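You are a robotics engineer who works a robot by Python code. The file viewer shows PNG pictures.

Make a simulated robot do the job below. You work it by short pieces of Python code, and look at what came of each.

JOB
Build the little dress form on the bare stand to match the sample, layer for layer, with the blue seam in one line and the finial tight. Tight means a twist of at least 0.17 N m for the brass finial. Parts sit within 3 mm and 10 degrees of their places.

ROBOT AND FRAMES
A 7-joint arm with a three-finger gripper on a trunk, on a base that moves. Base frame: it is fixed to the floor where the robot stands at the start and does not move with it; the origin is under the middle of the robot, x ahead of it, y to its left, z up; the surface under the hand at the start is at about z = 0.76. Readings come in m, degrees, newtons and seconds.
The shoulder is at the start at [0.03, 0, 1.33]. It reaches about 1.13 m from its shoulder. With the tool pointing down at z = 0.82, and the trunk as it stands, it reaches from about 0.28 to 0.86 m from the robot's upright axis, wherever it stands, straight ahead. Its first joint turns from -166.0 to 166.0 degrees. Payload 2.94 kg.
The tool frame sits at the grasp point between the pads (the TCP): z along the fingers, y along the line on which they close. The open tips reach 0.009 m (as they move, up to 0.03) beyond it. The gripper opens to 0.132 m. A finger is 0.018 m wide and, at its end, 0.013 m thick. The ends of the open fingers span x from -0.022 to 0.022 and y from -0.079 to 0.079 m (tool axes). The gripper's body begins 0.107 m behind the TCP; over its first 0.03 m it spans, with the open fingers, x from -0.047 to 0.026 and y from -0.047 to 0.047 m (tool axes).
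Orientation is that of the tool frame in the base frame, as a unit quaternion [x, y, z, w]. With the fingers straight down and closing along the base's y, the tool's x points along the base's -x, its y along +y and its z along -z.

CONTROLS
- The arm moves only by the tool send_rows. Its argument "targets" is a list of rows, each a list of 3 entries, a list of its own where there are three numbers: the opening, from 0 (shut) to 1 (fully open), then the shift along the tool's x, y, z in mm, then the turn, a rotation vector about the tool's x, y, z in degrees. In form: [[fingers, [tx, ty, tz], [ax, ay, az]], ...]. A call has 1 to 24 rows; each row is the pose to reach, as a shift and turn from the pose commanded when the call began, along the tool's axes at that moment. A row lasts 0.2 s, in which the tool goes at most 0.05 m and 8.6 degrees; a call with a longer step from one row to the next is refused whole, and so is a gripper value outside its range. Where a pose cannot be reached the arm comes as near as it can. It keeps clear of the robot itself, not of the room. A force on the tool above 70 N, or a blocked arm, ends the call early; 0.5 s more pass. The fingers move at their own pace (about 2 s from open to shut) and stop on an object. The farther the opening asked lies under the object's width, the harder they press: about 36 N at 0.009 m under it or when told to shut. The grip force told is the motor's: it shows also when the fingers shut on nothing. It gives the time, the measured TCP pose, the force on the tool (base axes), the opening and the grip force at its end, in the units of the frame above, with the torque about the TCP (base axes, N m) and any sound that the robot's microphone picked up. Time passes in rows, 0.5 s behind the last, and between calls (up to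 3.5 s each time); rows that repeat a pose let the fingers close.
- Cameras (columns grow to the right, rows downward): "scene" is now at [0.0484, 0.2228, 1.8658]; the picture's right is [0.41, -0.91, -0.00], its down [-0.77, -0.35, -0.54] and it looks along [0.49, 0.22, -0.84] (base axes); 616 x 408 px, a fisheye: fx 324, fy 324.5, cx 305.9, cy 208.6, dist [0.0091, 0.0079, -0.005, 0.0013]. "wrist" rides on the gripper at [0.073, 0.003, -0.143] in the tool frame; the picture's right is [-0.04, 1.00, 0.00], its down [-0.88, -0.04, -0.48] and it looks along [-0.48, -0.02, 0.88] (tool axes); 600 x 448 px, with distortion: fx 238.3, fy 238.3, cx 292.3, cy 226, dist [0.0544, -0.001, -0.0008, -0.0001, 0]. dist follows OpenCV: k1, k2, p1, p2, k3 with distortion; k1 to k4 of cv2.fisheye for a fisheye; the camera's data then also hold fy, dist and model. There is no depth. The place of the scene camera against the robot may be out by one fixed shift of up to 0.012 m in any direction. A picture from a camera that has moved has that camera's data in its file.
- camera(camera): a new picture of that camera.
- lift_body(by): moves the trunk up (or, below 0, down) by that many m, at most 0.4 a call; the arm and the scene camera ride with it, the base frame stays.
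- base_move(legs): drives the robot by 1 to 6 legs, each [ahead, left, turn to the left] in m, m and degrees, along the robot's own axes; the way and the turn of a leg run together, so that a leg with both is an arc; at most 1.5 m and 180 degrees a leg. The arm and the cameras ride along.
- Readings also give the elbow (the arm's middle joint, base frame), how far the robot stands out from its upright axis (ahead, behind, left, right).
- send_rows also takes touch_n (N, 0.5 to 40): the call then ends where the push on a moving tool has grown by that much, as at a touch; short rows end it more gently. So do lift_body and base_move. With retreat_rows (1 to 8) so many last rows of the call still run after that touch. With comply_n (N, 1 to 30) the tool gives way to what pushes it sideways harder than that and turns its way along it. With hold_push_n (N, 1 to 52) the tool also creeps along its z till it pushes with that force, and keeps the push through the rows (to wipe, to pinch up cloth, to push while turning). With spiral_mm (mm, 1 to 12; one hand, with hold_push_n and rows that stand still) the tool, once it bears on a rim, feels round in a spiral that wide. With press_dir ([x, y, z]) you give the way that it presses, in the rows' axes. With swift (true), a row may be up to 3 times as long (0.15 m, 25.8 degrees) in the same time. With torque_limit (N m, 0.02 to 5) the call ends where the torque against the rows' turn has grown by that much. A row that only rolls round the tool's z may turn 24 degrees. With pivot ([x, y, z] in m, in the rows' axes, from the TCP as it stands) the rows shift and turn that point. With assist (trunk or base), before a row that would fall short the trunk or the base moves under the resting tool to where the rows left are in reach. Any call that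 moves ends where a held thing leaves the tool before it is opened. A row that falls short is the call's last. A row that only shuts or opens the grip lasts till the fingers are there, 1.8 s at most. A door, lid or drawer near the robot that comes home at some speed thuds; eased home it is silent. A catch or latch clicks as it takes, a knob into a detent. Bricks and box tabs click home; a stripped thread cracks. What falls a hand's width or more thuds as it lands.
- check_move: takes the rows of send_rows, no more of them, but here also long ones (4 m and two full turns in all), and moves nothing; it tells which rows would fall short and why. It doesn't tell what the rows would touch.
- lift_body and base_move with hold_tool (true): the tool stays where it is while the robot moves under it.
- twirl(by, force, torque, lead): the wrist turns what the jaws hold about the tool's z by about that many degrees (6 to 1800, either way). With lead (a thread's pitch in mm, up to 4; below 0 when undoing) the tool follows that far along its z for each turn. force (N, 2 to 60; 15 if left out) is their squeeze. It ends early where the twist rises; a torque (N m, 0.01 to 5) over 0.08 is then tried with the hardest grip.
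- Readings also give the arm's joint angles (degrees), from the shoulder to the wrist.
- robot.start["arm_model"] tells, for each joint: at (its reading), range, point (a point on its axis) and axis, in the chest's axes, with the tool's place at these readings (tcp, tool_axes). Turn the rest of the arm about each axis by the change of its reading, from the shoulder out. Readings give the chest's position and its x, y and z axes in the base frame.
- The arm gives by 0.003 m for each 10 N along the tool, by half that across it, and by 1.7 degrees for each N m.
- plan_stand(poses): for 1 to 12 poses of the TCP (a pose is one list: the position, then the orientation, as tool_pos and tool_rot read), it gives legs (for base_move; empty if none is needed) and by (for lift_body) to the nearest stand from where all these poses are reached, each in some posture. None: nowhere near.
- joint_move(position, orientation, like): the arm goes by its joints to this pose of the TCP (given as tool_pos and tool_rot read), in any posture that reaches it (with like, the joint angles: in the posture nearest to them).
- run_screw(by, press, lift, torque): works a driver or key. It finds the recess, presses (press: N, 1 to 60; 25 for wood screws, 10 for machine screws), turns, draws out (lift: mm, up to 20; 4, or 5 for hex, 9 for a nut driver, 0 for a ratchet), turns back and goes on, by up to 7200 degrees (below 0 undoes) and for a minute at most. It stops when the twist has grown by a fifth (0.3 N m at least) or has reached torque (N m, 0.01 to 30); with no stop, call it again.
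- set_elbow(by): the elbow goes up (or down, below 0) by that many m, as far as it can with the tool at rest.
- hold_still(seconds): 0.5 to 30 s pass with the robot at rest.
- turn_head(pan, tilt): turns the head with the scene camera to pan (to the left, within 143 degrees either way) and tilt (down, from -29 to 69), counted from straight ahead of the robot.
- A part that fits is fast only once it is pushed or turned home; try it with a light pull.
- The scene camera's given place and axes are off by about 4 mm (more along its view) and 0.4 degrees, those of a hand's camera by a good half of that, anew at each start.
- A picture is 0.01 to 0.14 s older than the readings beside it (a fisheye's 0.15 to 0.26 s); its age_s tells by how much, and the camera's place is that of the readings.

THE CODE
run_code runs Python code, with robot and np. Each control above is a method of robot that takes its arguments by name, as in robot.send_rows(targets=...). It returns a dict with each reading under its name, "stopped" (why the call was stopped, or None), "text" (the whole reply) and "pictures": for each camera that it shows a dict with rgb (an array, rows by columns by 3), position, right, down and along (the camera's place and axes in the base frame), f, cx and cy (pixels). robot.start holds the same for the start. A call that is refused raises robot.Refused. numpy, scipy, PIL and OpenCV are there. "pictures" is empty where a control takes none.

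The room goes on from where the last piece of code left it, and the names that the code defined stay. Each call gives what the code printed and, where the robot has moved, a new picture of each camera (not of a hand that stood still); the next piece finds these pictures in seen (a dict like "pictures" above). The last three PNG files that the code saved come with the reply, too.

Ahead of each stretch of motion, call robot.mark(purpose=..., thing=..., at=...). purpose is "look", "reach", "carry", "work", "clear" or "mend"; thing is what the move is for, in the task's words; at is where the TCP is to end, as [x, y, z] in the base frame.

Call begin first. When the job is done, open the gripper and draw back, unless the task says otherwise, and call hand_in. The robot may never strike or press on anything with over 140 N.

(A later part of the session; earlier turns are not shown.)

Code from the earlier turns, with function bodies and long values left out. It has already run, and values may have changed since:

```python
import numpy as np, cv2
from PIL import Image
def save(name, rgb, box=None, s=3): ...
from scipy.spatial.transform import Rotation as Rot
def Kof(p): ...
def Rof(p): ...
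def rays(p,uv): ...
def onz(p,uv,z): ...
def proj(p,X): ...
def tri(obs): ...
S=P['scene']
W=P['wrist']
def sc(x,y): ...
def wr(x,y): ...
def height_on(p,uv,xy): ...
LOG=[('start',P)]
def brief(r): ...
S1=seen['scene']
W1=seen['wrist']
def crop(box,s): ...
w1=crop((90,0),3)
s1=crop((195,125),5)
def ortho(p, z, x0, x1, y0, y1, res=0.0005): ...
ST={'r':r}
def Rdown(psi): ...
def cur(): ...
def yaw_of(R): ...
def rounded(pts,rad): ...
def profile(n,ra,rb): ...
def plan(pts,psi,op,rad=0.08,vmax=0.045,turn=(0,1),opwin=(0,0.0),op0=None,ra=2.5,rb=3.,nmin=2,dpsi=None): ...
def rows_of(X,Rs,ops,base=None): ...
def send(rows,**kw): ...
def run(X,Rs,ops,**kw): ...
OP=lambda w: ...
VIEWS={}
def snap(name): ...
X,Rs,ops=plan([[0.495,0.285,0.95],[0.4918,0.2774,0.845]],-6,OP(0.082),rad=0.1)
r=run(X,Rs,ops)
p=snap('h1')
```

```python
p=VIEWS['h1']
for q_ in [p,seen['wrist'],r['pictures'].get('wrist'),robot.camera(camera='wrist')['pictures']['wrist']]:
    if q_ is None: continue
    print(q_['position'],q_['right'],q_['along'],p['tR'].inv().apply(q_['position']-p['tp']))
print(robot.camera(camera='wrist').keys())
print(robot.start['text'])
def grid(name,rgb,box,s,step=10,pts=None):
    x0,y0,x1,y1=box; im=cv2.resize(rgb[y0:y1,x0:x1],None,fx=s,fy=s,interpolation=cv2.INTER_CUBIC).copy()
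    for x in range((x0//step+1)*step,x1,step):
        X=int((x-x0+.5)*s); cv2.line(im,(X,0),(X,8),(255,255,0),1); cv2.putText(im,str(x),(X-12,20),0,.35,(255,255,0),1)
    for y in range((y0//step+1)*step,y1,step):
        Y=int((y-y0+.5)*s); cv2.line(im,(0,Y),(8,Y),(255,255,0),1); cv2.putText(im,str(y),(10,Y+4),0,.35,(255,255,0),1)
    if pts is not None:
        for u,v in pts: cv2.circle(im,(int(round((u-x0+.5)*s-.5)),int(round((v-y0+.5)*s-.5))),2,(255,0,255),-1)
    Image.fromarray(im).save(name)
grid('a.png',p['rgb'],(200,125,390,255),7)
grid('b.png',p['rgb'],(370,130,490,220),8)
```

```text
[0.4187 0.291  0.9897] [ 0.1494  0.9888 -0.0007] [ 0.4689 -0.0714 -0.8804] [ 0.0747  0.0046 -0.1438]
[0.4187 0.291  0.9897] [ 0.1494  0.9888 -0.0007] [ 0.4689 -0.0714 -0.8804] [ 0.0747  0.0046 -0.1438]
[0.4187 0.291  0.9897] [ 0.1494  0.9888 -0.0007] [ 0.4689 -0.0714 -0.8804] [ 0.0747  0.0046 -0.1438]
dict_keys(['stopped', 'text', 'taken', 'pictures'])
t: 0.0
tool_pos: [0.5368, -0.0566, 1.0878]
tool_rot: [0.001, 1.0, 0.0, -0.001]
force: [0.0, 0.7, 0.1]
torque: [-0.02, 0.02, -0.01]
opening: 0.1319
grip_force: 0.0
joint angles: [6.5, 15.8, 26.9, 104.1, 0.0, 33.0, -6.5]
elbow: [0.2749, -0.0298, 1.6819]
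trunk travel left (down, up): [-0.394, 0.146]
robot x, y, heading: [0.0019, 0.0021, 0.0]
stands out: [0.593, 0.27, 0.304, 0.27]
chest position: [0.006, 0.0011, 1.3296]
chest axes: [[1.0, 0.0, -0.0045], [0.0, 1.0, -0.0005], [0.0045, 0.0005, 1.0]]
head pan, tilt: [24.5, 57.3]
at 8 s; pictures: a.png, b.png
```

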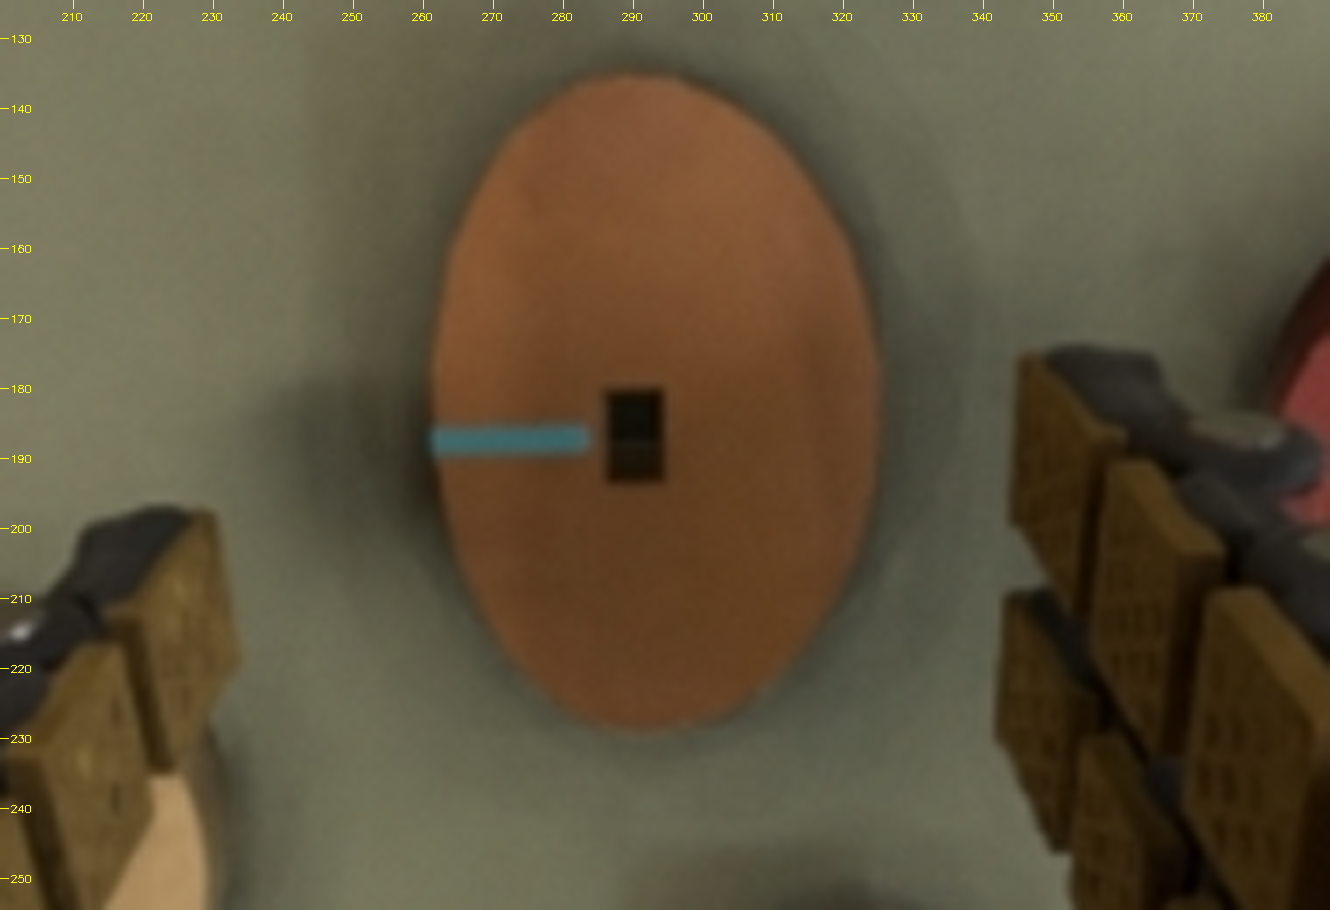

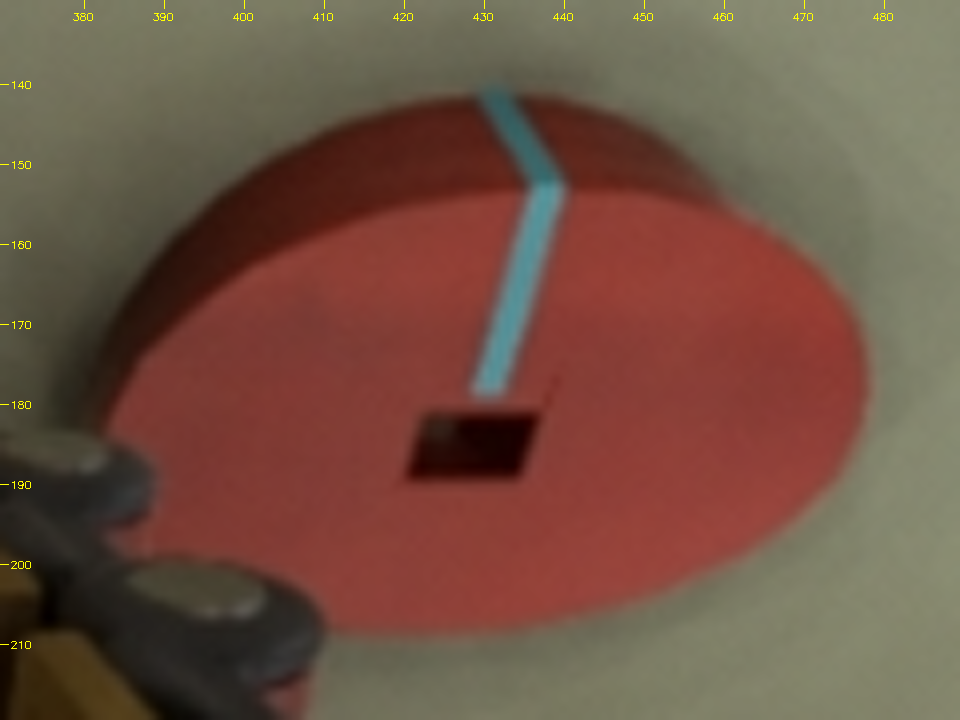

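```python
p=VIEWS['h1']
print('or big',tri([(p,(290.35,186.85)),(W1,w1(379,41))]),tri([(p,(290.35,186.85)),(W,wr(994,202))]))
print('red big',tri([(p,(428.7,185.2)),(W1,w1(614,188))]),tri([(p,(428.7,185.2)),(W,wr(1153,212))]))
print('or small',tri([(p,wr(652,570)),(W1,w1(387,334))]),tri([(p,wr(652,570)),(W,wr(968,348))]))
print('cream r',tri([(p,wr(141,721)),(W,wr(601,436))]))
zt=0.782
c=onz(p,[(286.3,180.2),(294.4,180.2),(294.4,193.5),(286.4,193.5)],zt); print(c.mean(0),np.linalg.norm(c-np.roll(c,1,0),axis=1))
e=onz(p,[(261.4,187.5),(283.7,187),(325,186.5),(289.5,135),(291.5,229)],zt); print(e, np.degrees(np.arctan2(*(e[0]-e[1])[[1,0]])))
print(p['tR'].inv().apply(e-p['tp']))
# hole's far wall: bottom edge at v=187.7
far=onz(p,[(290.4,193.5)],zt)[0]; print('bottom',height_on(p,(290.4,187.7),far[:2]))
def intool(p):
    q=dict(p); Ri=p['tR'].inv(); q['position']=Ri.apply(p['position']-p['tp'])
    for k in('right','down','along'): q[k]=Ri.apply(p[k])
    return q
def onaxis(p,uv,ax,val):
    d=rays(p,uv);o=np.array(p['position']); return o+d*((val-o[ax])/d[:,ax])[:,None]
t=intool(p)
print(onaxis(t,[(230.2,197.3),(234,219)],1,-0.0413)); print(onaxis(t,[(345.3,175.2),(343.8,199.5),(343.2,209.5),(342,230)],1,0.0413))
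t=intool(W)
print(onaxis(t,[wr(374,418),wr(385,462)],1,-0.066)); print(onaxis(t,[wr(782,364),wr(776,413),wr(771,437),wr(765,481)],1,0.066))
```

```text
or big (array([0.4918, 0.2769, 0.7762]), [0.0013, 0.0013]) (array([0.4904, 0.2784, 0.7798]), [0.0005, 0.0005])
red big (array([0.5085, 0.4001, 0.7804]), [0.0017, 0.0017]) (array([0.5081, 0.4022, 0.7789]), [0.0001, 0.0001])
or small (array([0.6123, 0.2996, 0.7801]), [0.001, 0.001]) (array([0.611 , 0.3004, 0.7806]), [0.0002, 0.0002])
cream r (array([ 0.6852, -0.0446,  0.7825]), [0.0008, 0.0008])
[0.4892 0.2784 0.782 ] [0.0126 0.0073 0.0126 0.0074]
[[0.4858 0.2523 0.782 ]
 [0.4884 0.2724 0.782 ]
 [0.4935 0.3095 0.782 ]
 [0.4457 0.2845 0.782 ]
 [0.5326 0.2729 0.782 ]] -97.14192257242443
[[ 0.0044 -0.0261  0.0642]
 [ 0.004  -0.0058  0.0641]
 [ 0.0027  0.0316  0.064 ]
 [ 0.0477  0.0017  0.064 ]
 [-0.0399 -0.0008  0.0642]]
bottom [0.4954 0.2774 0.766 ]
[[ 0.0152 -0.0413  0.014 ]
 [-0.0016 -0.0413  0.0136]]
[[ 0.0233  0.0413  0.027 ]
 [ 0.0045  0.0413  0.0268]
 [-0.0038  0.0413  0.0267]
 [-0.0221  0.0413  0.0265]]
[[ 0.0124 -0.066  -0.0017]
 [-0.0035 -0.066  -0.0026]]
[[ 0.0233  0.066   0.0041]
 [ 0.0071  0.066   0.0024]
 [-0.0023  0.066   0.0032]
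 [-0.0195  0.066   0.0022]]
at 8 s; pictures: none, as the robot has not moved
```

```python
from scipy.optimize import least_squares
from scipy.special import erf
CAMT=np.array([0.0714,0.0062,-0.1438])   # camera from the fingers' middle, tool axes
MOUNT=np.mean([(v['tR'].inv().as_matrix()@Rof(v)) for v in (W,VIEWS['h1'])],axis=0); u_,s_,vt_=np.linalg.svd(MOUNT); MOUNT=u_@vt_
def vpose(p):
    R=Rot.from_matrix(Rof(p)@MOUNT.T); return np.array(p['position'])-R.apply(CAMT),R
def sample(p,X):
    uv=proj(p,X).astype(np.float32); n=len(uv); m=-(-n//1000)*1000
    uv=np.vstack([uv,np.zeros((m-n,2),np.float32)]).reshape(-1,1000,2)
    return cv2.remap(p['rgb'].astype(np.float32),uv[...,0].copy(),uv[...,1].copy(),cv2.INTER_CUBIC).reshape(-1,3)[:n]
def fit_hole(p,z,xy,psi,verbose=True,free=True):
    """psi: heading of the hole's long side; the seam lies toward psi-90"""
    xy=np.array(xy,float)
    for it in range(3):
        c=proj(p,[[xy[0],xy[1],z]])[0]
        uu,vv=np.meshgrid(np.arange(int(c[0])-22,int(c[0])+23),np.arange(int(c[1])-22,int(c[1])+23))
        ok=(uu>=0)&(vv>=0)&(uu<600)&(vv<448); uu=uu[ok];vv=vv[ok]
        G=onz(p,np.c_[uu,vv],z)[:,:2]; I=p['rgb'][vv,uu].astype(float)
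        a=np.radians(psi); e1=np.array([np.cos(a),np.sin(a)]);e2=np.array([-np.sin(a),np.cos(a)])
        w=0.0045 if it==0 else 0.0025
        m=(np.abs((G-xy)@e1)<0.0063+w)&(np.abs((G-xy)@e2)<0.0037+(w if it==0 else 0.0019))
        g=G[m];y=I[m][:,0]
        def f(v):
            a=np.radians(v[2]);d=(g-xy)*1000-v[:2];s=d@[np.cos(a),np.sin(a)];t=d@[-np.sin(a),np.cos(a)]
            hl,hw=(v[3],v[4]) if (free and it>0) else (6.3,3.7)
            sg=abs(v[5])+0.2
            M=.25*(erf((hl-s)/sg)+erf((hl+s)/sg))*(erf((hw-t)/sg)+erf((hw+t)/sg))
            A=np.c_[1-M,(1-M)*s,(1-M)*t,M]; co=np.linalg.lstsq(A,y,rcond=None)[0]
            return np.r_[A@co-y,(v[5]-.5)*5,(v[3]-6.3)*.1,(v[4]-3.7)*.1]
        o=least_squares(f,[0,0,psi,6.3,3.7,1.0 if it==0 else .5]); xy=xy+o.x[:2]/1000; psi=o.x[2]
    if verbose: print('hole',np.round(xy,4),'psi %.1f size %.1f x %.1f rms %.1f'%(psi,2*o.x[3],2*o.x[4],np.std(o.fun)))
    return xy,psi
def fit_seam(p,z,xy,psi,r0=0.0075,r1=0.02):
    a=np.radians(psi-90);e=np.array([np.cos(a),np.sin(a)]);n=np.array([-e[1],e[0]])
    rs=np.arange(r0,r1,0.0005);ts=np.arange(-0.005,0.00501,0.0002);T=[]
    for rr in rs:
        X=np.c_[xy+rr*e+ts[:,None]*n,np.full(len(ts),z)];I=sample(p,X);b=I[:,2]-I[:,0];b=np.clip(b-np.percentile(b,25)-0.25*(b.max()-np.percentile(b,25)),0,None)
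        T.append((b*ts).sum()/b.sum())
    k=np.polyfit(rs,T,1); k0=np.dot(rs,T)/np.dot(rs,rs)
    print('seam psi %.1f (through the hole %.1f), passes hole by %.2f mm'%(psi+np.degrees(np.arctan(k[0])),psi+np.degrees(np.arctan(k0)),k[1]*1000))
    return psi+np.degrees(np.arctan(k0))
def topview(name,p,z,xy,psi,half=0.055,res=0.000125):
    a=np.radians(psi);e1=np.array([np.cos(a),np.sin(a)]);e2=np.array([-np.sin(a),np.cos(a)])
    g=np.arange(half,-half-res/2,-res);A,B=np.meshgrid(g,g,indexing='ij')
    X=np.c_[np.array(xy)+A.ravel()[:,None]*e1+B.ravel()[:,None]*e2,np.full(A.size,z)]
    im=np.clip(sample(p,X).reshape(len(g),len(g),3),0,255);im=(255*(im/255)**0.7).astype(np.uint8).copy();c=len(g)//2
    for mm in range(-50,51,5):
        k=c-int(round(mm/1000/res))
        cv2.line(im,(k,c-4),(k,c+4),(255,255,0),1);cv2.line(im,(c-4,k),(c+4,k),(255,255,0),1)
        if mm%10==0 and mm: cv2.putText(im,str(mm),(k-10,c+22),0,.4,(255,255,0),1);cv2.putText(im,str(mm),(c+8,k+4),0,.4,(255,255,0),1)
    Image.fromarray(im).save(name)
ZT=0.780
p=VIEWS['h1']; xy,psi=fit_hole(p,ZT,[0.490,0.278],-7); psi=fit_seam(p,ZT,xy,psi)
def vplan(p,pts,psi,op,**kw):
    """way points for the fingers' middle as the hand camera places it"""
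    vp,vR=vpose(p); keep=ST['r']; ST['r']=dict(keep,tool_pos=vp,tool_rot=vR.as_quat())
    try: X,Rs,ops=plan(pts,psi,op,**kw)
    finally: ST['r']=keep
    return X,Rs,ops,(vp,vR)
def report(r,aim,name):
    brief(r); p=snap(name); vp,vR=vpose(p)
    print('   vTCP',np.round(vp,4),'off mm',np.round((vp-aim)*1000,1),'yaw %.2f'%yaw_of(vR),'tilt',np.round(np.degrees((vR*Rdown(yaw_of(vR)).inv()).as_rotvec()),2),'cam in tool',np.round(p['tR'].inv().apply(p['position']-p['tp'])*1000,1))
    extra=[l for l in r['text'].split('\n') if not any(l.startswith(k) for k in ['t:','tool_','force','torque','opening','grip_force','joint','elbow','trunk','robot x','stands','chest','head'])]
    if extra: print('   ',extra)
    return p
def side(psi): a=np.radians(psi); return np.array([-np.sin(a),np.cos(a)])
g=xy+side(psi)*0.0028
X,Rs,ops,b=vplan(p,[[g[0],g[1],0.825],[g[0],g[1],0.793]],psi,OP(0.082),vmax=0.02,rad=0.02,turn=(0,0.6))
rows=rows_of(X,Rs,ops,b); rows.append([OP(0.052),rows[-1][1],rows[-1][2]])
robot.mark(purpose='reach',thing='layer 1, the large tan oval',at=list(X[-1]))
r=send(rows); p=report(r,X[-1],'g1')
hx,hp=fit_hole(p,ZT,xy,psi); fit_seam(p,ZT,hx,hp)
vp,vR=vpose(p); print('hole in tool',vR.inv().apply(np.r_[hx,ZT]-vp))
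save('a.png',p['rgb'],(150,100,450,350),4)
```

```text
hole [0.4898 0.2782] psi -7.8 size 12.6 x 7.6 rms 3.5
seam psi -7.2 (through the hole -6.5), passes hole by 0.17 mm
stopped None | t 9.7 | tool_pos [0.4925, 0.2793, 0.8035] | tool_rot [0.069, 0.998, 0.008, -0.003] | force [-1.1, 9.8, 35.8] | torque [1.56, 0.36, -0.17] | opening 0.0543 | grip_force 6.5 | joint angles [25.8, 37.7, 46.5, 101.2, -10.8, -5.3, 13.3] | robot x, y, heading [0.0996, 0.2964, 20.6] | 
   vTCP [0.4898 0.2773 0.8046] off mm [-0.3 -3.7 11.6] yaw -7.89 tilt [ 0.85  0.2  -0.  ] cam in tool [  74.1    4.  -144.8]
hole [0.4953 0.2758] psi 12.1 size 5.3 x 5.8 rms 1.4
seam psi -0.6 (through the hole 22.2), passes hole by 5.84 mm
hole in tool [-0.0058 -0.0011  0.0246]
at 10 s; pictures: scene, wrist, a.png
```

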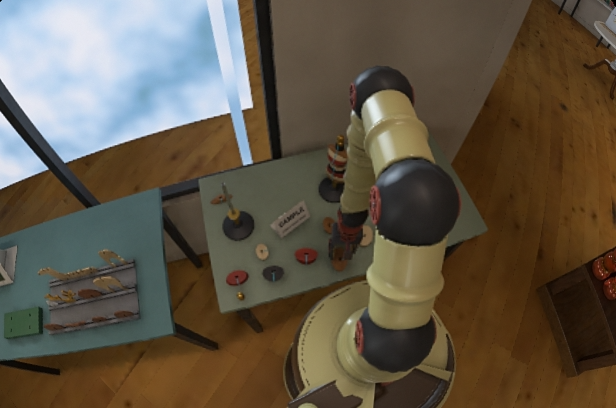

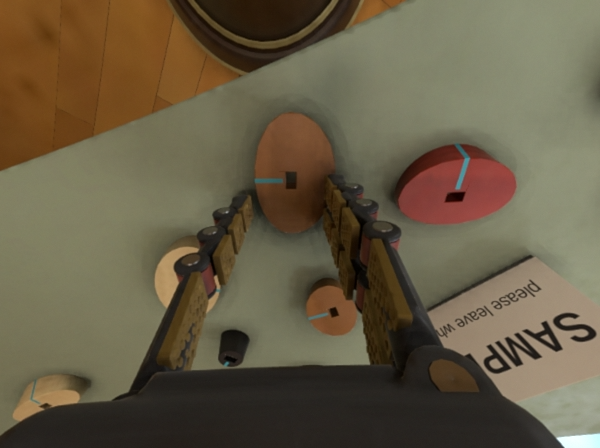

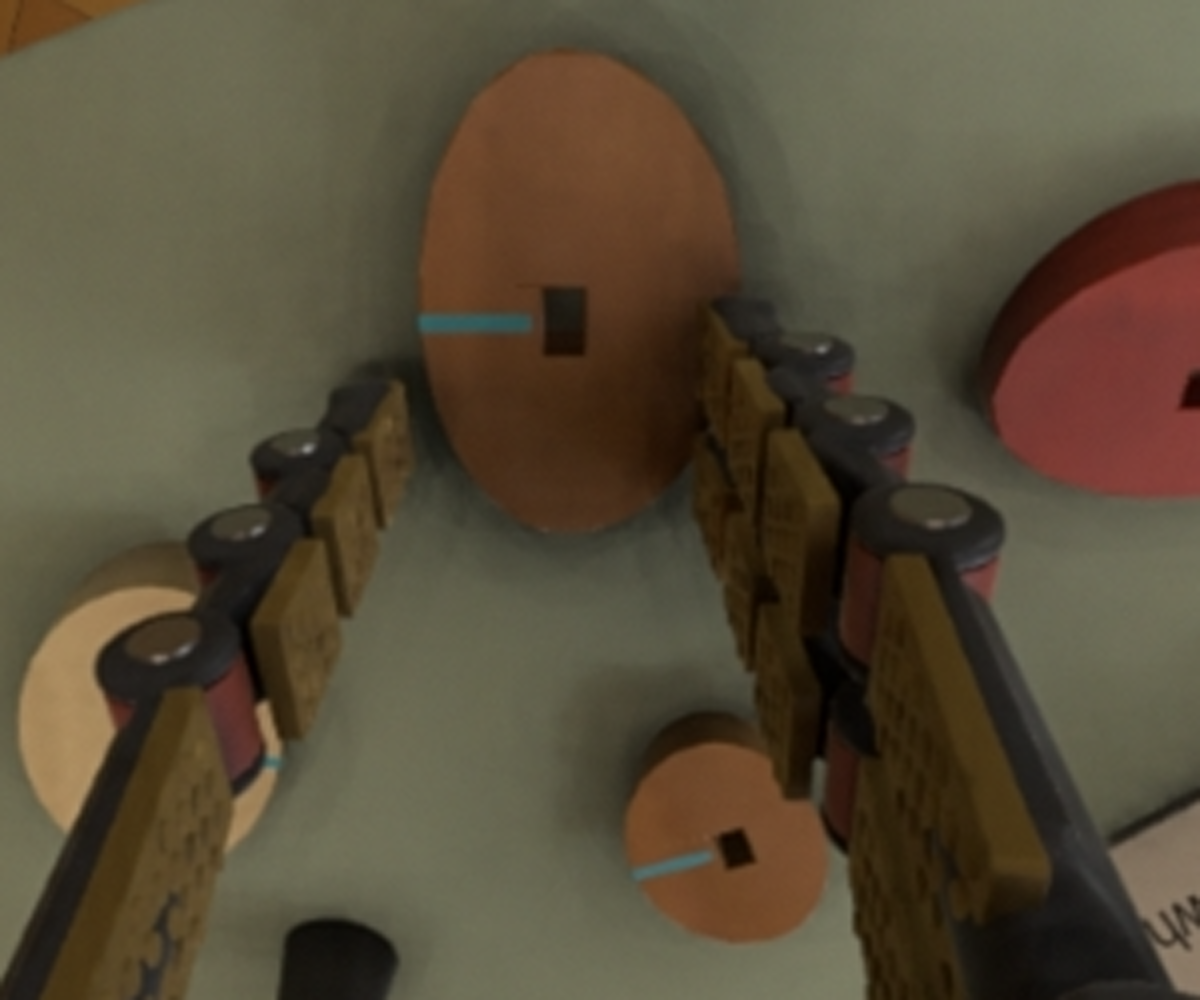

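```python
print(r['text']); print(rows)
p=VIEWS['g1']
x0=onz(p,[(291,180)],ZT)[0];print(x0)
hx,hp=fit_hole(p,ZT,x0[:2],-7); fit_seam(p,ZT,hx,hp)
for nm,uv in [('red big',(454.5,197)),('or small',(333.5,312))]: print(nm,onz(p,[uv],ZT))
print(onz(VIEWS['h1'],[(428.7,185.2),wr(652,570)],ZT))
t=intool(p)
cc=crop((150,100),4)
print(onaxis(t,[cc(403,383),cc(413,470)],1,-0.0272)); print(onaxis(t,[cc(703,303),cc(698,410)],1,0.0272))
grid('a.png',p['rgb'],(215,150,385,260),8)
save('b.png',seen['scene']['rgb'],(300,190,400,290),9)
```

```text
t: 9.7
tool_pos: [0.4925, 0.2793, 0.8035]
tool_rot: [0.069, 0.998, 0.008, -0.003]
force: [-1.1, 9.8, 35.8]
torque: [1.56, 0.36, -0.17]
opening: 0.0543
grip_force: 6.5
joint angles: [25.8, 37.7, 46.5, 101.2, -10.8, -5.3, 13.3]
elbow: [0.4903, 0.2719, 1.4905]
joints allow a turn about the tool's z of: [170.0, -330.0]
trunk travel left (down, up): [-0.394, 0.146]
robot x, y, heading: [0.0996, 0.2964, 20.6]
stands out: [0.455, 0.3, 0.274, 0.27]
chest position: [0.1031, 0.2975, 1.3309]
chest axes: [[0.937, 0.3492, -0.0019], [-0.3492, 0.937, -0.0008], [0.0015, 0.0014, 1.0]]
head pan, tilt: [-28.0, 60.1]
[[0.6212121212121212, [-0.13, 0.87, 4.54], [-0.01, 0.001, 0.057]], [0.6212121212121212, [-0.44, 2.9, 18.27], [-0.04, 0.004, 0.227]], [0.6212121212121212, [-0.62, 4.16, 37.5], [-0.081, 0.009, 0.391]], [0.6212121212121212, [-0.63, 4.21, 49.06], [-0.106, 0.012, 0.391]], [0.6212121212121212, [-0.62, 4.22, 52.92], [-0.114, 0.013, 0.391]], [0.3939393939393939, [-0.62, 4.22, 52.92], [-0.114, 0.013, 0.391]]]
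[0.4716 0.2834 0.78  ]
hole [0.4717 0.2831] psi -9.7 size 12.7 x 7.7 rms 2.7
seam psi -10.5 (through the hole -10.1), passes hole by 0.10 mm
red big [[0.5078 0.4005 0.78  ]]
or small [[0.6112 0.3001 0.78  ]]
[[0.5075 0.4015 0.78  ]
 [0.6118 0.3005 0.78  ]]
[[ 0.016  -0.0272  0.009 ]
 [ 0.0003 -0.0272  0.0073]]
[[ 0.0196  0.0272  0.036 ]
 [-0.0041  0.0272  0.0397]]
at 10 s; pictures: a.png, b.png
```

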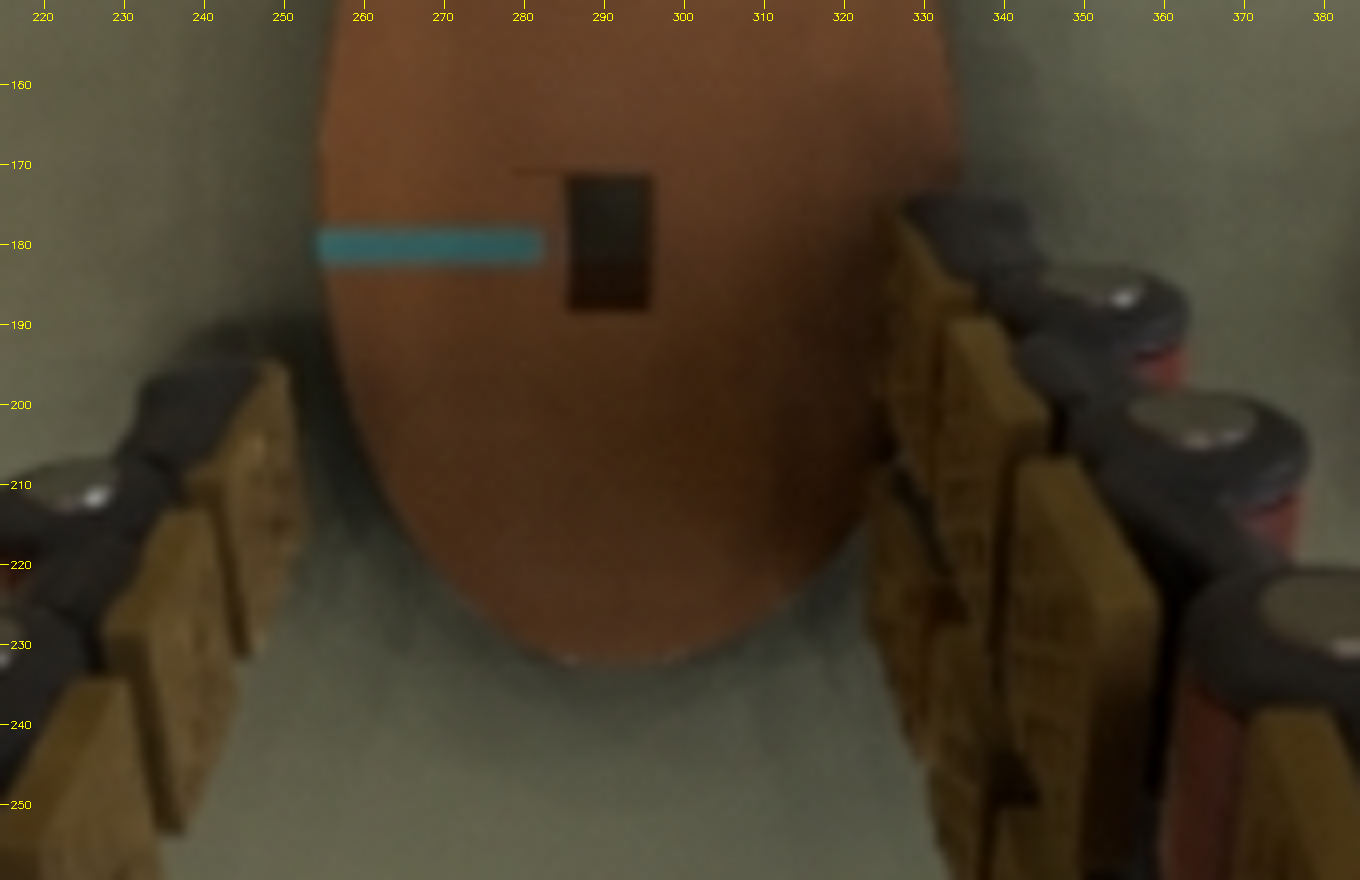

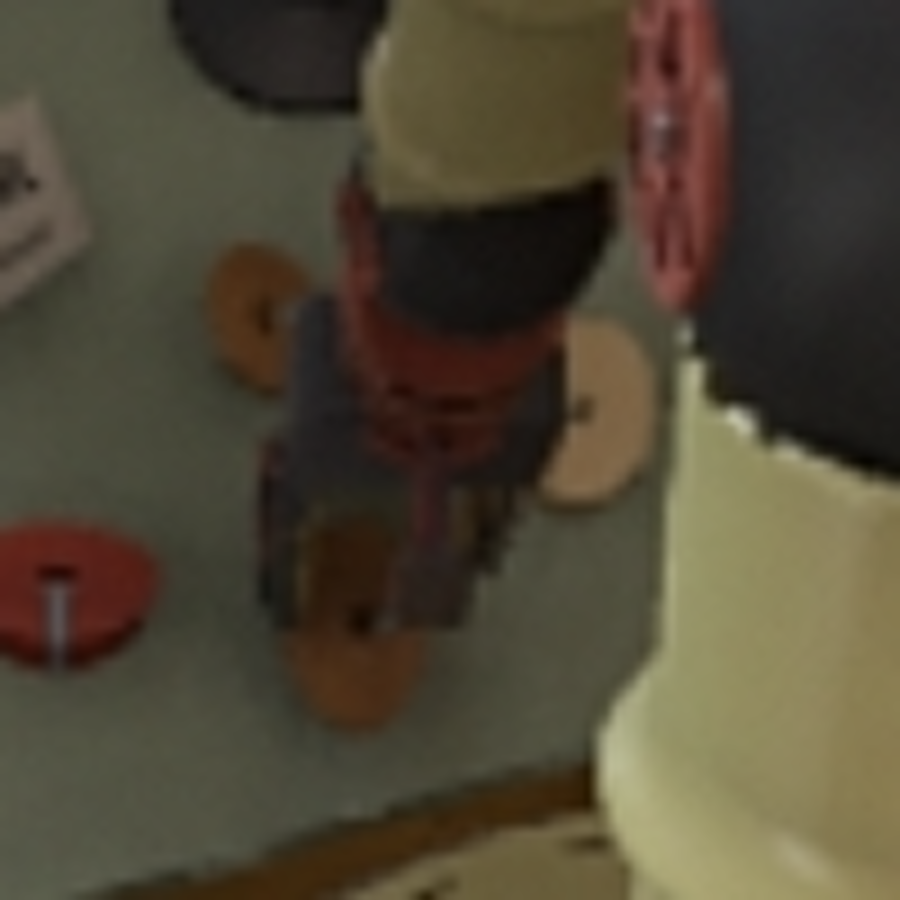

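```python
AM=robot.start['arm_model']
def fk(q,chest,axes):
    R=np.eye(3);t=np.zeros(3);pts=[];axs=[]
    for a,pt,ax,qq in zip(AM['at'],AM['point'],AM['axis'],q):
        pt=np.array(pt);ax=np.array(ax)/np.linalg.norm(ax)
        pts.append(R@pt+t);axs.append(R@ax)
        Ri=Rot.from_rotvec(ax*np.radians(qq-a)).as_matrix(); t=t+R@(pt-Ri@pt); R=R@Ri
    C=np.array(axes).T
    P_=C@(R@np.array(AM['tcp'])+t)+chest; Rt=C@R@np.array(AM['tool_axes']).T
    pts=np.array(pts)@C.T+chest;axs=np.array(axs)@C.T
    J=np.vstack([np.cross(axs,P_-pts).T,axs.T])
    return P_,Rot.from_matrix(Rt),J,pts
def track(q,chest,axes,goal,psi,n=60):
    q=np.array(q,float);P0,R0,_,_=fk(q,chest,axes);rv=(Rdown(psi)*R0.inv()).as_rotvec()
    for u in np.linspace(0,1,n+1)[1:]:
        for k in range(2):
            P_,R_,J,_=fk(q,chest,axes)
            e=np.r_[P0+(np.array(goal)-P0)*u-P_,(Rot.from_rotvec(rv*u)*R0*R_.inv()).as_rotvec()]
            q+=np.degrees(J.T@np.linalg.solve(J@J.T+1e-6*np.eye(6),e))
    return q
ch=np.array([0.1063,0.2991,1.33]);ax=[[0.937, 0.3492, -0.0045], [-0.3492, 0.937, -0.0005], [0.004, 0.002, 1.0]]
q0=[6.5, 15.9, 26.9, 104.1, 0.0, 33.1, -6.4]
print(fk(q0,ch,ax)[0])
q1=track(q0,ch,ax,[0.4928,0.2781,0.8461],-6);print(np.round(q1,1))
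q1=[25.1, 30.4, 47.3, 105.2, 0.1, -3.0, 1.3];print(fk(q1,ch,ax)[0])
print(np.round(track(q1,ch,ax,[0.4925,0.2793,0.8035],-7),1))
print(fk(r['joint angles'],np.array(r['chest position']),r['chest axes'])[0])
for dz in (-0.15,-0.25,-0.33):
    c2=ch+[0,0,dz];print('trunk',dz)
    q=track(q1,ch,ax,[0.475,0.283,0.84-dz],-10)
    for g,ps in [([0.472,0.283,0.793],-10),([0.665,0.64,1.10],20),([0.665,0.64,0.95],20),([0.458,0.52,0.793],-90),([0.39,0.65,0.80],20),([0.8,0.71,0.79],20),([0.70,-0.19,0.79],-50)]:
        q=track(q,c2,ax,g,ps);print('  ',g,np.round(q,0))
```

```text
[0.6181 0.4282 1.0907]
[ 24.9  31.6  46.1 105.2   0.   -2.9   1.5]
[0.4893 0.2774 0.8485]
[24.8 36.9 48.5 99.8  0.  -5.2  2.7]
[0.4909 0.276  0.8082]
trunk -0.15
   [0.472, 0.283, 0.793] [ 24.  48.  -9. 146.   0.  -5.   6.]
   [0.665, 0.64, 1.1] [-11.  43. -27. 105.  -0.  59.  12.]
   [0.665, 0.64, 0.95] [-11.  52. -22. 108.  -0.  43.  12.]
   [0.458, 0.52, 0.793] [-13.  49. -10. 140.   0.   1. 123.]
   [0.39, 0.65, 0.8] [-32.  50. -12. 135.   0.   6.  33.]
   [0.8, 0.71, 0.79] [-11.  83. -23.  69.  -0.  51.  11.]
   [0.7, -0.19, 0.79] [ 61.  79. -22.  77.  -0.  46.   9.]
trunk -0.25
   [0.472, 0.283, 0.793] [ 24.  33. -12. 150.  -0.   9.   6.]
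   [0.665, 0.64, 1.1] [-11.  40. -28.  98.  -0.  71.  12.]
   [0.665, 0.64, 0.95] [-11.  45. -24. 106.  -0.  53.  12.]
   [0.458, 0.52, 0.793] [-13.  36. -13. 144.   0.  13. 123.]
   [0.39, 0.65, 0.8] [-32.  38. -14. 139.   0.  18.  33.]
   [0.8, 0.71, 0.79] [-11.  74. -23.  72.  -0.  57.  11.]
   [0.7, -0.19, 0.79] [ 61.  70. -23.  80.  -0.  53.   9.]
trunk -0.33
   [0.472, 0.283, 0.793] [   24. -1079.  2181.  -948.    -0.    26.     6.]
   [0.665, 0.64, 1.1] [  -11. -1055.  2157. -1002.    -0.    80.    12.]
   [0.665, 0.64, 0.95] [  -11. -1054.  2164.  -992.    -0.    62.    12.]
   [0.458, 0.52, 0.793] [  -13. -1073.  2180.  -954.     0.    28.   123.]
   [0.39, 0.65, 0.8] [  -32. -1070.  2178.  -959.     0.    31.    33.]
   [0.8, 0.71, 0.79] [  -11. -1024.  2161. -1020.    -0.    63.    11.]
   [0.7, -0.19, 0.79] [   61. -1029.  2163. -1014.    -0.    59.     9.]
at 10 s; pictures: none, as the robot has not moved
```

```python
def planar_family(rr,z,zs):
    out=[]
    for j3 in range(-25,96,10):
        def f(v):
            q=[0,v[0],j3,v[1],0,180-v[0]-j3-v[1],0]; P_,_,_,pts=fk(q,np.array([0,0,zs]),np.eye(3)); return [P_[0]-rr,P_[2]-z]
        o=least_squares(f,[20,100],bounds=([-84,2],[118,147]))
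        if o.cost<1e-8: out.append((round(o.x[0]),j3,round(o.x[1]),round(180-o.x[0]-j3-o.x[1])))
    return out
for zs in (1.33,1.13,1.05,0.98):
    print('shoulder',zs)
    for rr,z in [(0.372,0.793),(0.42,0.793),(0.66,0.95),(0.66,1.11),(0.8,0.793)]:
        print('  ',rr,z,planar_family(rr,z,zs))
```

```text
shoulder 1.33
   0.372 0.793 [(80, -25, 142, -17), (75, -15, 138, -17), (70, -5, 133, -17), (65, 5, 127, -17), (59, 15, 122, -16), (53, 25, 116, -14), (47, 35, 110, -12), (41, 45, 103, -10), (35, 55, 97, -7), (28, 65, 90, -3), (22, 75, 83, 1), (15, 85, 75, 5), (8, 95, 68, 9)]
   0.42 0.793 [(79, -25, 136, -10), (74, -15, 132, -10), (69, -5, 127, -10), (64, 5, 121, -10), (58, 15, 116, -9), (53, 25, 110, -7), (47, 35, 103, -5), (41, 45, 97, -3), (35, 55, 90, 0), (29, 65, 83, 3), (23, 75, 75, 7), (17, 85, 67, 11), (11, 95, 59, 15)]
   0.66 0.95 [(68, -25, 107, 30), (63, -15, 102, 30), (58, -5, 97, 30), (53, 5, 92, 30), (48, 15, 86, 31), (43, 25, 79, 33), (38, 35, 72, 35), (34, 45, 64, 37), (30, 55, 55, 40), (26, 65, 46, 43), (23, 75, 35, 47), (21, 85, 22, 52), (22, 95, 6, 58)]
   0.66 1.11 [(53, -25, 108, 44), (48, -15, 104, 43), (43, -5, 99, 43), (38, 5, 93, 44), (33, 15, 87, 45), (28, 25, 81, 46), (23, 35, 74, 48), (19, 45, 66, 51), (14, 55, 57, 53), (10, 65, 48, 57), (7, 75, 37, 61), (5, 85, 25, 65), (5, 95, 10, 70)]
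   0.8 0.793 [(100, -25, 59, 46), (94, -15, 56, 45), (89, -5, 51, 45), (85, 5, 44, 46), (81, 15, 36, 48), (78, 25, 26, 51), (78, 35, 12, 56)]
shoulder 1.13
   0.372 0.793 [(38, -5, 145, 1), (33, 5, 140, 2), (27, 15, 135, 3), (21, 25, 129, 5), (14, 35, 123, 8), (7, 45, 117, 11), (0, 55, 111, 14), (-8, 65, 105, 18), (-16, 75, 99, 22), (-25, 85, 93, 27), (-34, 95, 87, 32)]
   0.42 0.793 [(45, -15, 143, 7), (40, -5, 139, 7), (34, 5, 133, 8), (29, 15, 128, 9), (23, 25, 122, 10), (16, 35, 116, 13), (10, 45, 110, 15), (3, 55, 103, 19), (-4, 65, 97, 22), (-11, 75, 90, 26), (-19, 85, 83, 30), (-26, 95, 76, 35)]
   0.66 0.95 [(50, -25, 108, 48), (45, -15, 103, 47), (40, -5, 98, 47), (35, 5, 93, 48), (30, 15, 87, 49), (25, 25, 80, 50), (20, 35, 73, 52), (15, 45, 65, 55), (11, 55, 56, 57), (7, 65, 47, 61), (4, 75, 36, 65), (2, 85, 23, 69), (3, 95, 8, 75)]
   0.66 1.11 [(40, -25, 99, 66), (35, -15, 95, 65), (30, -5, 90, 65), (25, 5, 84, 66), (20, 15, 78, 67), (16, 25, 71, 68), (11, 35, 64, 70), (7, 45, 55, 73), (3, 55, 46, 76), (0, 65, 35, 79), (-1, 75, 22, 84), (-1, 85, 6, 90)]
   0.8 0.793 [(78, -25, 75, 52), (73, -15, 71, 52), (68, -5, 66, 52), (63, 5, 60, 52), (59, 15, 53, 54), (55, 25, 44, 56), (52, 35, 35, 58), (50, 45, 23, 62), (50, 55, 7, 68)]
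shoulder 1.05
   0.372 0.793 [(25, -5, 146, 14), (19, 5, 141, 14), (13, 15, 136, 16), (7, 25, 130, 18), (0, 35, 124, 20), (-7, 45, 118, 23), (-14, 55, 112, 27), (-22, 65, 106, 31), (-30, 75, 100, 35), (-39, 85, 94, 40), (-48, 95, 88, 45)]
   0.42 0.793 [(33, -15, 144, 18), (28, -5, 139, 18), (22, 5, 134, 18), (17, 15, 129, 20), (11, 25, 123, 21), (4, 35, 117, 24), (-2, 45, 111, 26), (-9, 55, 104, 30), (-16, 65, 98, 33), (-23, 75, 91, 37), (-31, 85, 84, 42), (-39, 95, 78, 46)]
   0.66 0.95 [(44, -25, 104, 56), (39, -15, 100, 56), (34, -5, 95, 56), (29, 5, 89, 56), (24, 15, 83, 57), (19, 25, 77, 59), (15, 35, 69, 61), (10, 45, 61, 63), (6, 55, 52, 66), (3, 65, 42, 70), (0, 75, 31, 74), (-1, 85, 18, 78)]
   0.66 1.11 [(38, -25, 92, 76), (32, -15, 87, 75), (27, -5, 82, 75), (23, 5, 77, 76), (18, 15, 70, 77), (13, 25, 63, 78), (9, 35, 55, 80), (6, 45, 46, 83), (3, 55, 36, 86), (1, 65, 24, 91), (1, 75, 8, 96)]
   0.8 0.793 [(72, -25, 76, 58), (66, -15, 71, 57), (61, -5, 66, 57), (57, 5, 61, 58), (52, 15, 54, 59), (49, 25, 46, 61), (45, 35, 36, 64), (43, 45, 24, 67), (43, 55, 9, 73)]
shoulder 0.98
   0.372 0.793 [(14, -5, 145, 26), (8, 5, 140, 27), (3, 15, 135, 28), (-4, 25, 129, 30), (-10, 35, 123, 32), (-17, 45, 117, 35), (-24, 55, 111, 39), (-32, 65, 105, 43), (-40, 75, 98, 47), (-49, 85, 92, 51), (-58, 95, 86, 56)]
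   0.42 0.793 [(23, -15, 143, 29), (18, -5, 138, 29), (13, 5, 133, 29), (7, 15, 127, 30), (1, 25, 122, 32), (-5, 35, 116, 34), (-12, 45, 109, 37), (-18, 55, 103, 40), (-25, 65, 96, 44), (-32, 75, 90, 48), (-40, 85, 83, 52), (-47, 95, 76, 56)]
   0.66 0.95 [(41, -25, 100, 65), (35, -15, 96, 64), (30, -5, 91, 64), (25, 5, 85, 65), (21, 15, 79, 66), (16, 25, 72, 67), (12, 35, 64, 69), (7, 45, 56, 72), (4, 55, 47, 75), (1, 65, 36, 78), (-1, 75, 24, 83), (-1, 85, 8, 88)]
   0.66 1.11 [(37, -25, 83, 85), (32, -15, 79, 84), (27, -5, 74, 84), (22, 5, 68, 85), (17, 15, 61, 86), (13, 25, 54, 88), (10, 35, 45, 90), (7, 45, 35, 93), (5, 55, 23, 97), (5, 65, 7, 103)]
   0.8 0.793 [(67, -25, 74, 63), (62, -15, 70, 63), (57, -5, 65, 63), (52, 5, 59, 64), (48, 15, 52, 65), (44, 25, 44, 67), (41, 35, 34, 69), (39, 45, 23, 73), (40, 55, 6, 79)]
at 10 s; pictures: none, as the robot has not moved
```

```python
robot.mark(purpose='mend',thing='layer 1, the large tan oval',at=[0.4925,0.281,0.848])
r=robot.lift_body(by=0.055); ST['r']=r; brief(r)
if r['stopped'] is None:
    r=robot.lift_body(by=-0.355,hold_tool=True); ST['r']=r
    p=report(r,np.array([0.490,0.281,0.848]),'h1b'); print(r['text'])
```

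```text
stopped None | t 11.0 | tool_pos [0.493, 0.2831, 0.8472] | tool_rot [0.056, 0.998, 0.002, 0.001] | force [0.4, 0.2, 0.0] | torque [0.02, 0.0, 0.01] | opening 0.0522 | grip_force 0.1 | joint angles [24.4, 37.6, 48.5, 99.9, -2.6, -6.3, 5.0] | robot x, y, heading [0.0996, 0.2964, 20.6] | 
stopped None | t 13.7 | tool_pos [0.4941, 0.2828, 0.8486] | tool_rot [0.056, 0.998, 0.002, 0.001] | force [0.0, 0.2, 0.5] | torque [-0.02, 0.0, 0.01] | opening 0.0522 | grip_force 0.0 | joint angles [24.5, 33.1, 50.2, 100.8, -3.7, -4.5, 6.0] | robot x, y, heading [0.0996, 0.2964, 20.6] | 
   vTCP [0.49   0.2809 0.8505] off mm [ 0.  -0.1  2.5] yaw -6.48 tilt [ 0.11 -0.26  0.  ] cam in tool [  75.6    4.1 -145.5]
    ['out of reach, approached as far as the arm can: row 1']
t: 13.7
tool_pos: [0.4941, 0.2828, 0.8486]
tool_rot: [0.056, 0.998, 0.002, 0.001]
force: [0.0, 0.2, 0.5]
torque: [-0.02, 0.0, 0.01]
opening: 0.0522
grip_force: 0.0
joint angles: [24.5, 33.1, 50.2, 100.8, -3.7, -4.5, 6.0]
elbow: [0.4763, 0.2792, 1.5352]
out of reach, approached as far as the arm can: row 1
trunk travel left (down, up): [-0.427, 0.113]
robot x, y, heading: [0.0996, 0.2964, 20.6]
stands out: [0.452, 0.3, 0.271, 0.27]
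chest position: [0.1063, 0.2981, 1.3627]
chest axes: [[0.937, 0.3492, -0.0041], [-0.3492, 0.937, 0.0007], [0.0041, 0.0008, 1.0]]
head pan, tilt: [-28.0, 60.1]
at 14 s; pictures: scene, wrist
```

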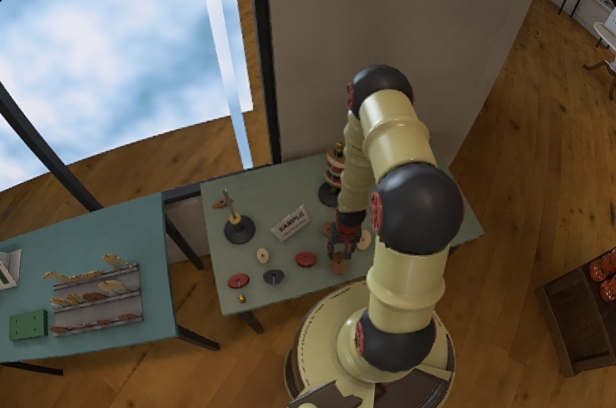

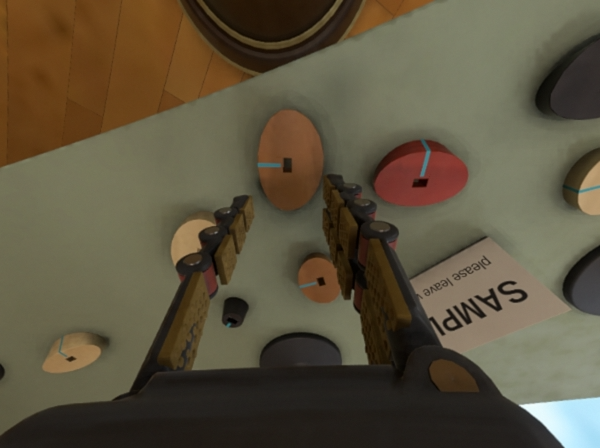

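```python
print(planar_family(0.372,0.86,1.03))
q=Rdown(-10).as_quat()
robot.mark(purpose='mend',thing='layer 1, the large tan oval',at=[0.474,0.287,0.86])
r=robot.joint_move(position=[0.474,0.287,1.193],orientation=[float(v) for v in q],like=[22,-13,35,122,0,36,8]); ST['r']=r; brief(r)
if r['stopped'] is None and abs(r['tool_pos'][2]-1.193)<0.01:
    r=robot.lift_body(by=-0.333); ST['r']=r
    p=report(r,np.array([0.472,0.286,0.86]),'h1c'); print(r['text'])
```

```text
[(12, -5, 145, 29), (6, 5, 139, 30), (0, 15, 134, 31), (-6, 25, 128, 33), (-12, 35, 122, 35), (-19, 45, 116, 38), (-27, 55, 110, 42), (-34, 65, 104, 45), (-42, 75, 98, 50), (-51, 85, 91, 54), (-59, 95, 85, 59)]
stopped None | t 16.9 | tool_pos [0.4742, 0.2888, 1.1939] | tool_rot [0.087, 0.996, 0.001, 0.001] | force [0.3, -0.4, 0.7] | torque [0.03, -0.01, 0.01] | opening 0.0522 | grip_force 0.1 | joint angles [23.8, -11.3, 31.5, 125.0, 0.3, 34.6, 6.5] | robot x, y, heading [0.0996, 0.2964, 20.6] | 
stopped None | t 21.3 | tool_pos [0.4758, 0.288, 0.8608] | tool_rot [0.087, 0.996, 0.0, 0.0] | force [0.0, 0.3, -0.1] | torque [-0.01, 0.03, 0.0] | opening 0.0522 | grip_force 0.1 | joint angles [23.7, -12.5, 34.0, 123.3, 0.2, 35.0, 6.6] | robot x, y, heading [0.0996, 0.2964, 20.6] | 
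   vTCP [0.4706 0.285  0.8619] off mm [-1.4 -1.   1.9] yaw -10.07 tilt [-0.09 -0.09 -0.  ] cam in tool [  76.2    2.6 -144.8]
t: 21.3
tool_pos: [0.4758, 0.288, 0.8608]
tool_rot: [0.087, 0.996, 0.0, 0.0]
force: [0.0, 0.3, -0.1]
torque: [-0.01, 0.03, 0.0]
opening: 0.0522
grip_force: 0.1
joint angles: [23.7, -12.5, 34.0, 123.3, 0.2, 35.0, 6.6]
elbow: [0.2023, 0.3019, 1.4428]
trunk travel left (down, up): [-0.094, 0.446]
robot x, y, heading: [0.0996, 0.2964, 20.6]
stands out: [0.412, 0.3, 0.273, 0.27]
chest position: [0.1012, 0.298, 1.0306]
chest axes: [[0.937, 0.3492, -0.0025], [-0.3492, 0.937, -0.0001], [0.0023, 0.0009, 1.0]]
head pan, tilt: [-28.0, 60.1]
at 21 s; pictures: scene, wrist
```

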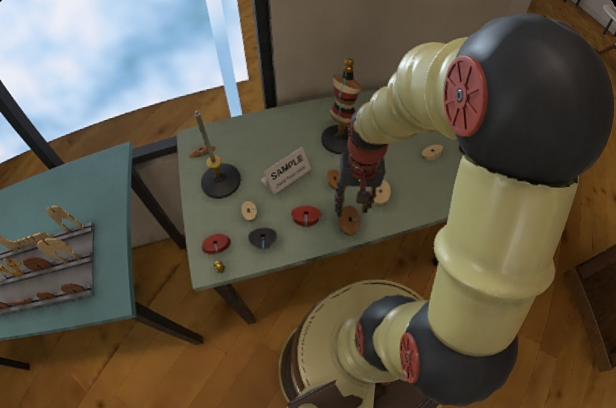

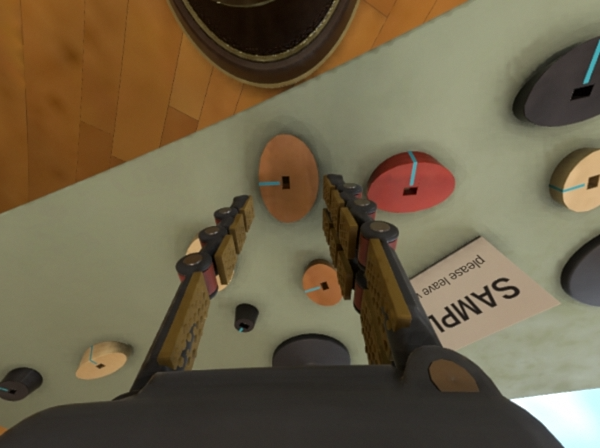

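```python
def viatool(p,m=np.array([0.0747,0.0043,-0.1446])):
    q=dict(p); q['position']=p['tp']+p['tR'].apply(m); return q
for nm in ['W','W1','h1','g1','h1b','h1c']:
    p=VIEWS[nm]; out=[]
    for xy,ps in [((0.508,0.4005),-99),((0.6115,0.300),7)]:
        a,b_=fit_hole(p,ZT,xy,ps,verbose=False,free=False); out.append(a)
    d=viatool(p)['position']-p['position']
    print(nm,np.round(np.array(out).ravel(),4),' via tool',np.round((np.array(out)+d[:2]).ravel(),4),'dz',round(d[2],4))
p=VIEWS['h1c']; xy,psi=fit_hole(p,ZT,[0.4717,0.283],-10); psi=fit_seam(p,ZT,xy,psi)
topview('a.png',p,ZT,xy,psi)
save('b.png',seen['scene']['rgb'],(315,50,375,160),9)
save('c.png',seen['scene']['rgb'],(180,100,250,205),9)
```

```text
W [0.508  0.4007 0.6112 0.3003]  via tool [0.5075 0.3997 0.6107 0.2993] dz -0.0001
W1 [0.5095 0.3989 0.613  0.2984]  via tool [0.5078 0.3967 0.6113 0.2962] dz 0.0007
h1 [0.5076 0.4015 0.6113 0.3   ]  via tool [0.5076 0.4012 0.6113 0.2997] dz 0.0008
g1 [0.5074 0.4006 0.6108 0.3   ]  via tool [0.5068 0.401  0.6103 0.3004] dz -0.0002
h1b [0.5079 0.4001 0.6117 0.2988]  via tool [0.5088 0.4002 0.6126 0.2989] dz -0.0009
h1c [0.5071 0.3987 0.6107 0.2977]  via tool [0.5089 0.4001 0.6125 0.2991] dz -0.0002
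hole [0.4713 0.2814] psi -10.0 size 12.6 x 7.0 rms 4.8
seam psi -10.5 (through the hole -9.0), passes hole by 0.37 mm
at 21 s; pictures: a.png, b.png, c.png
```

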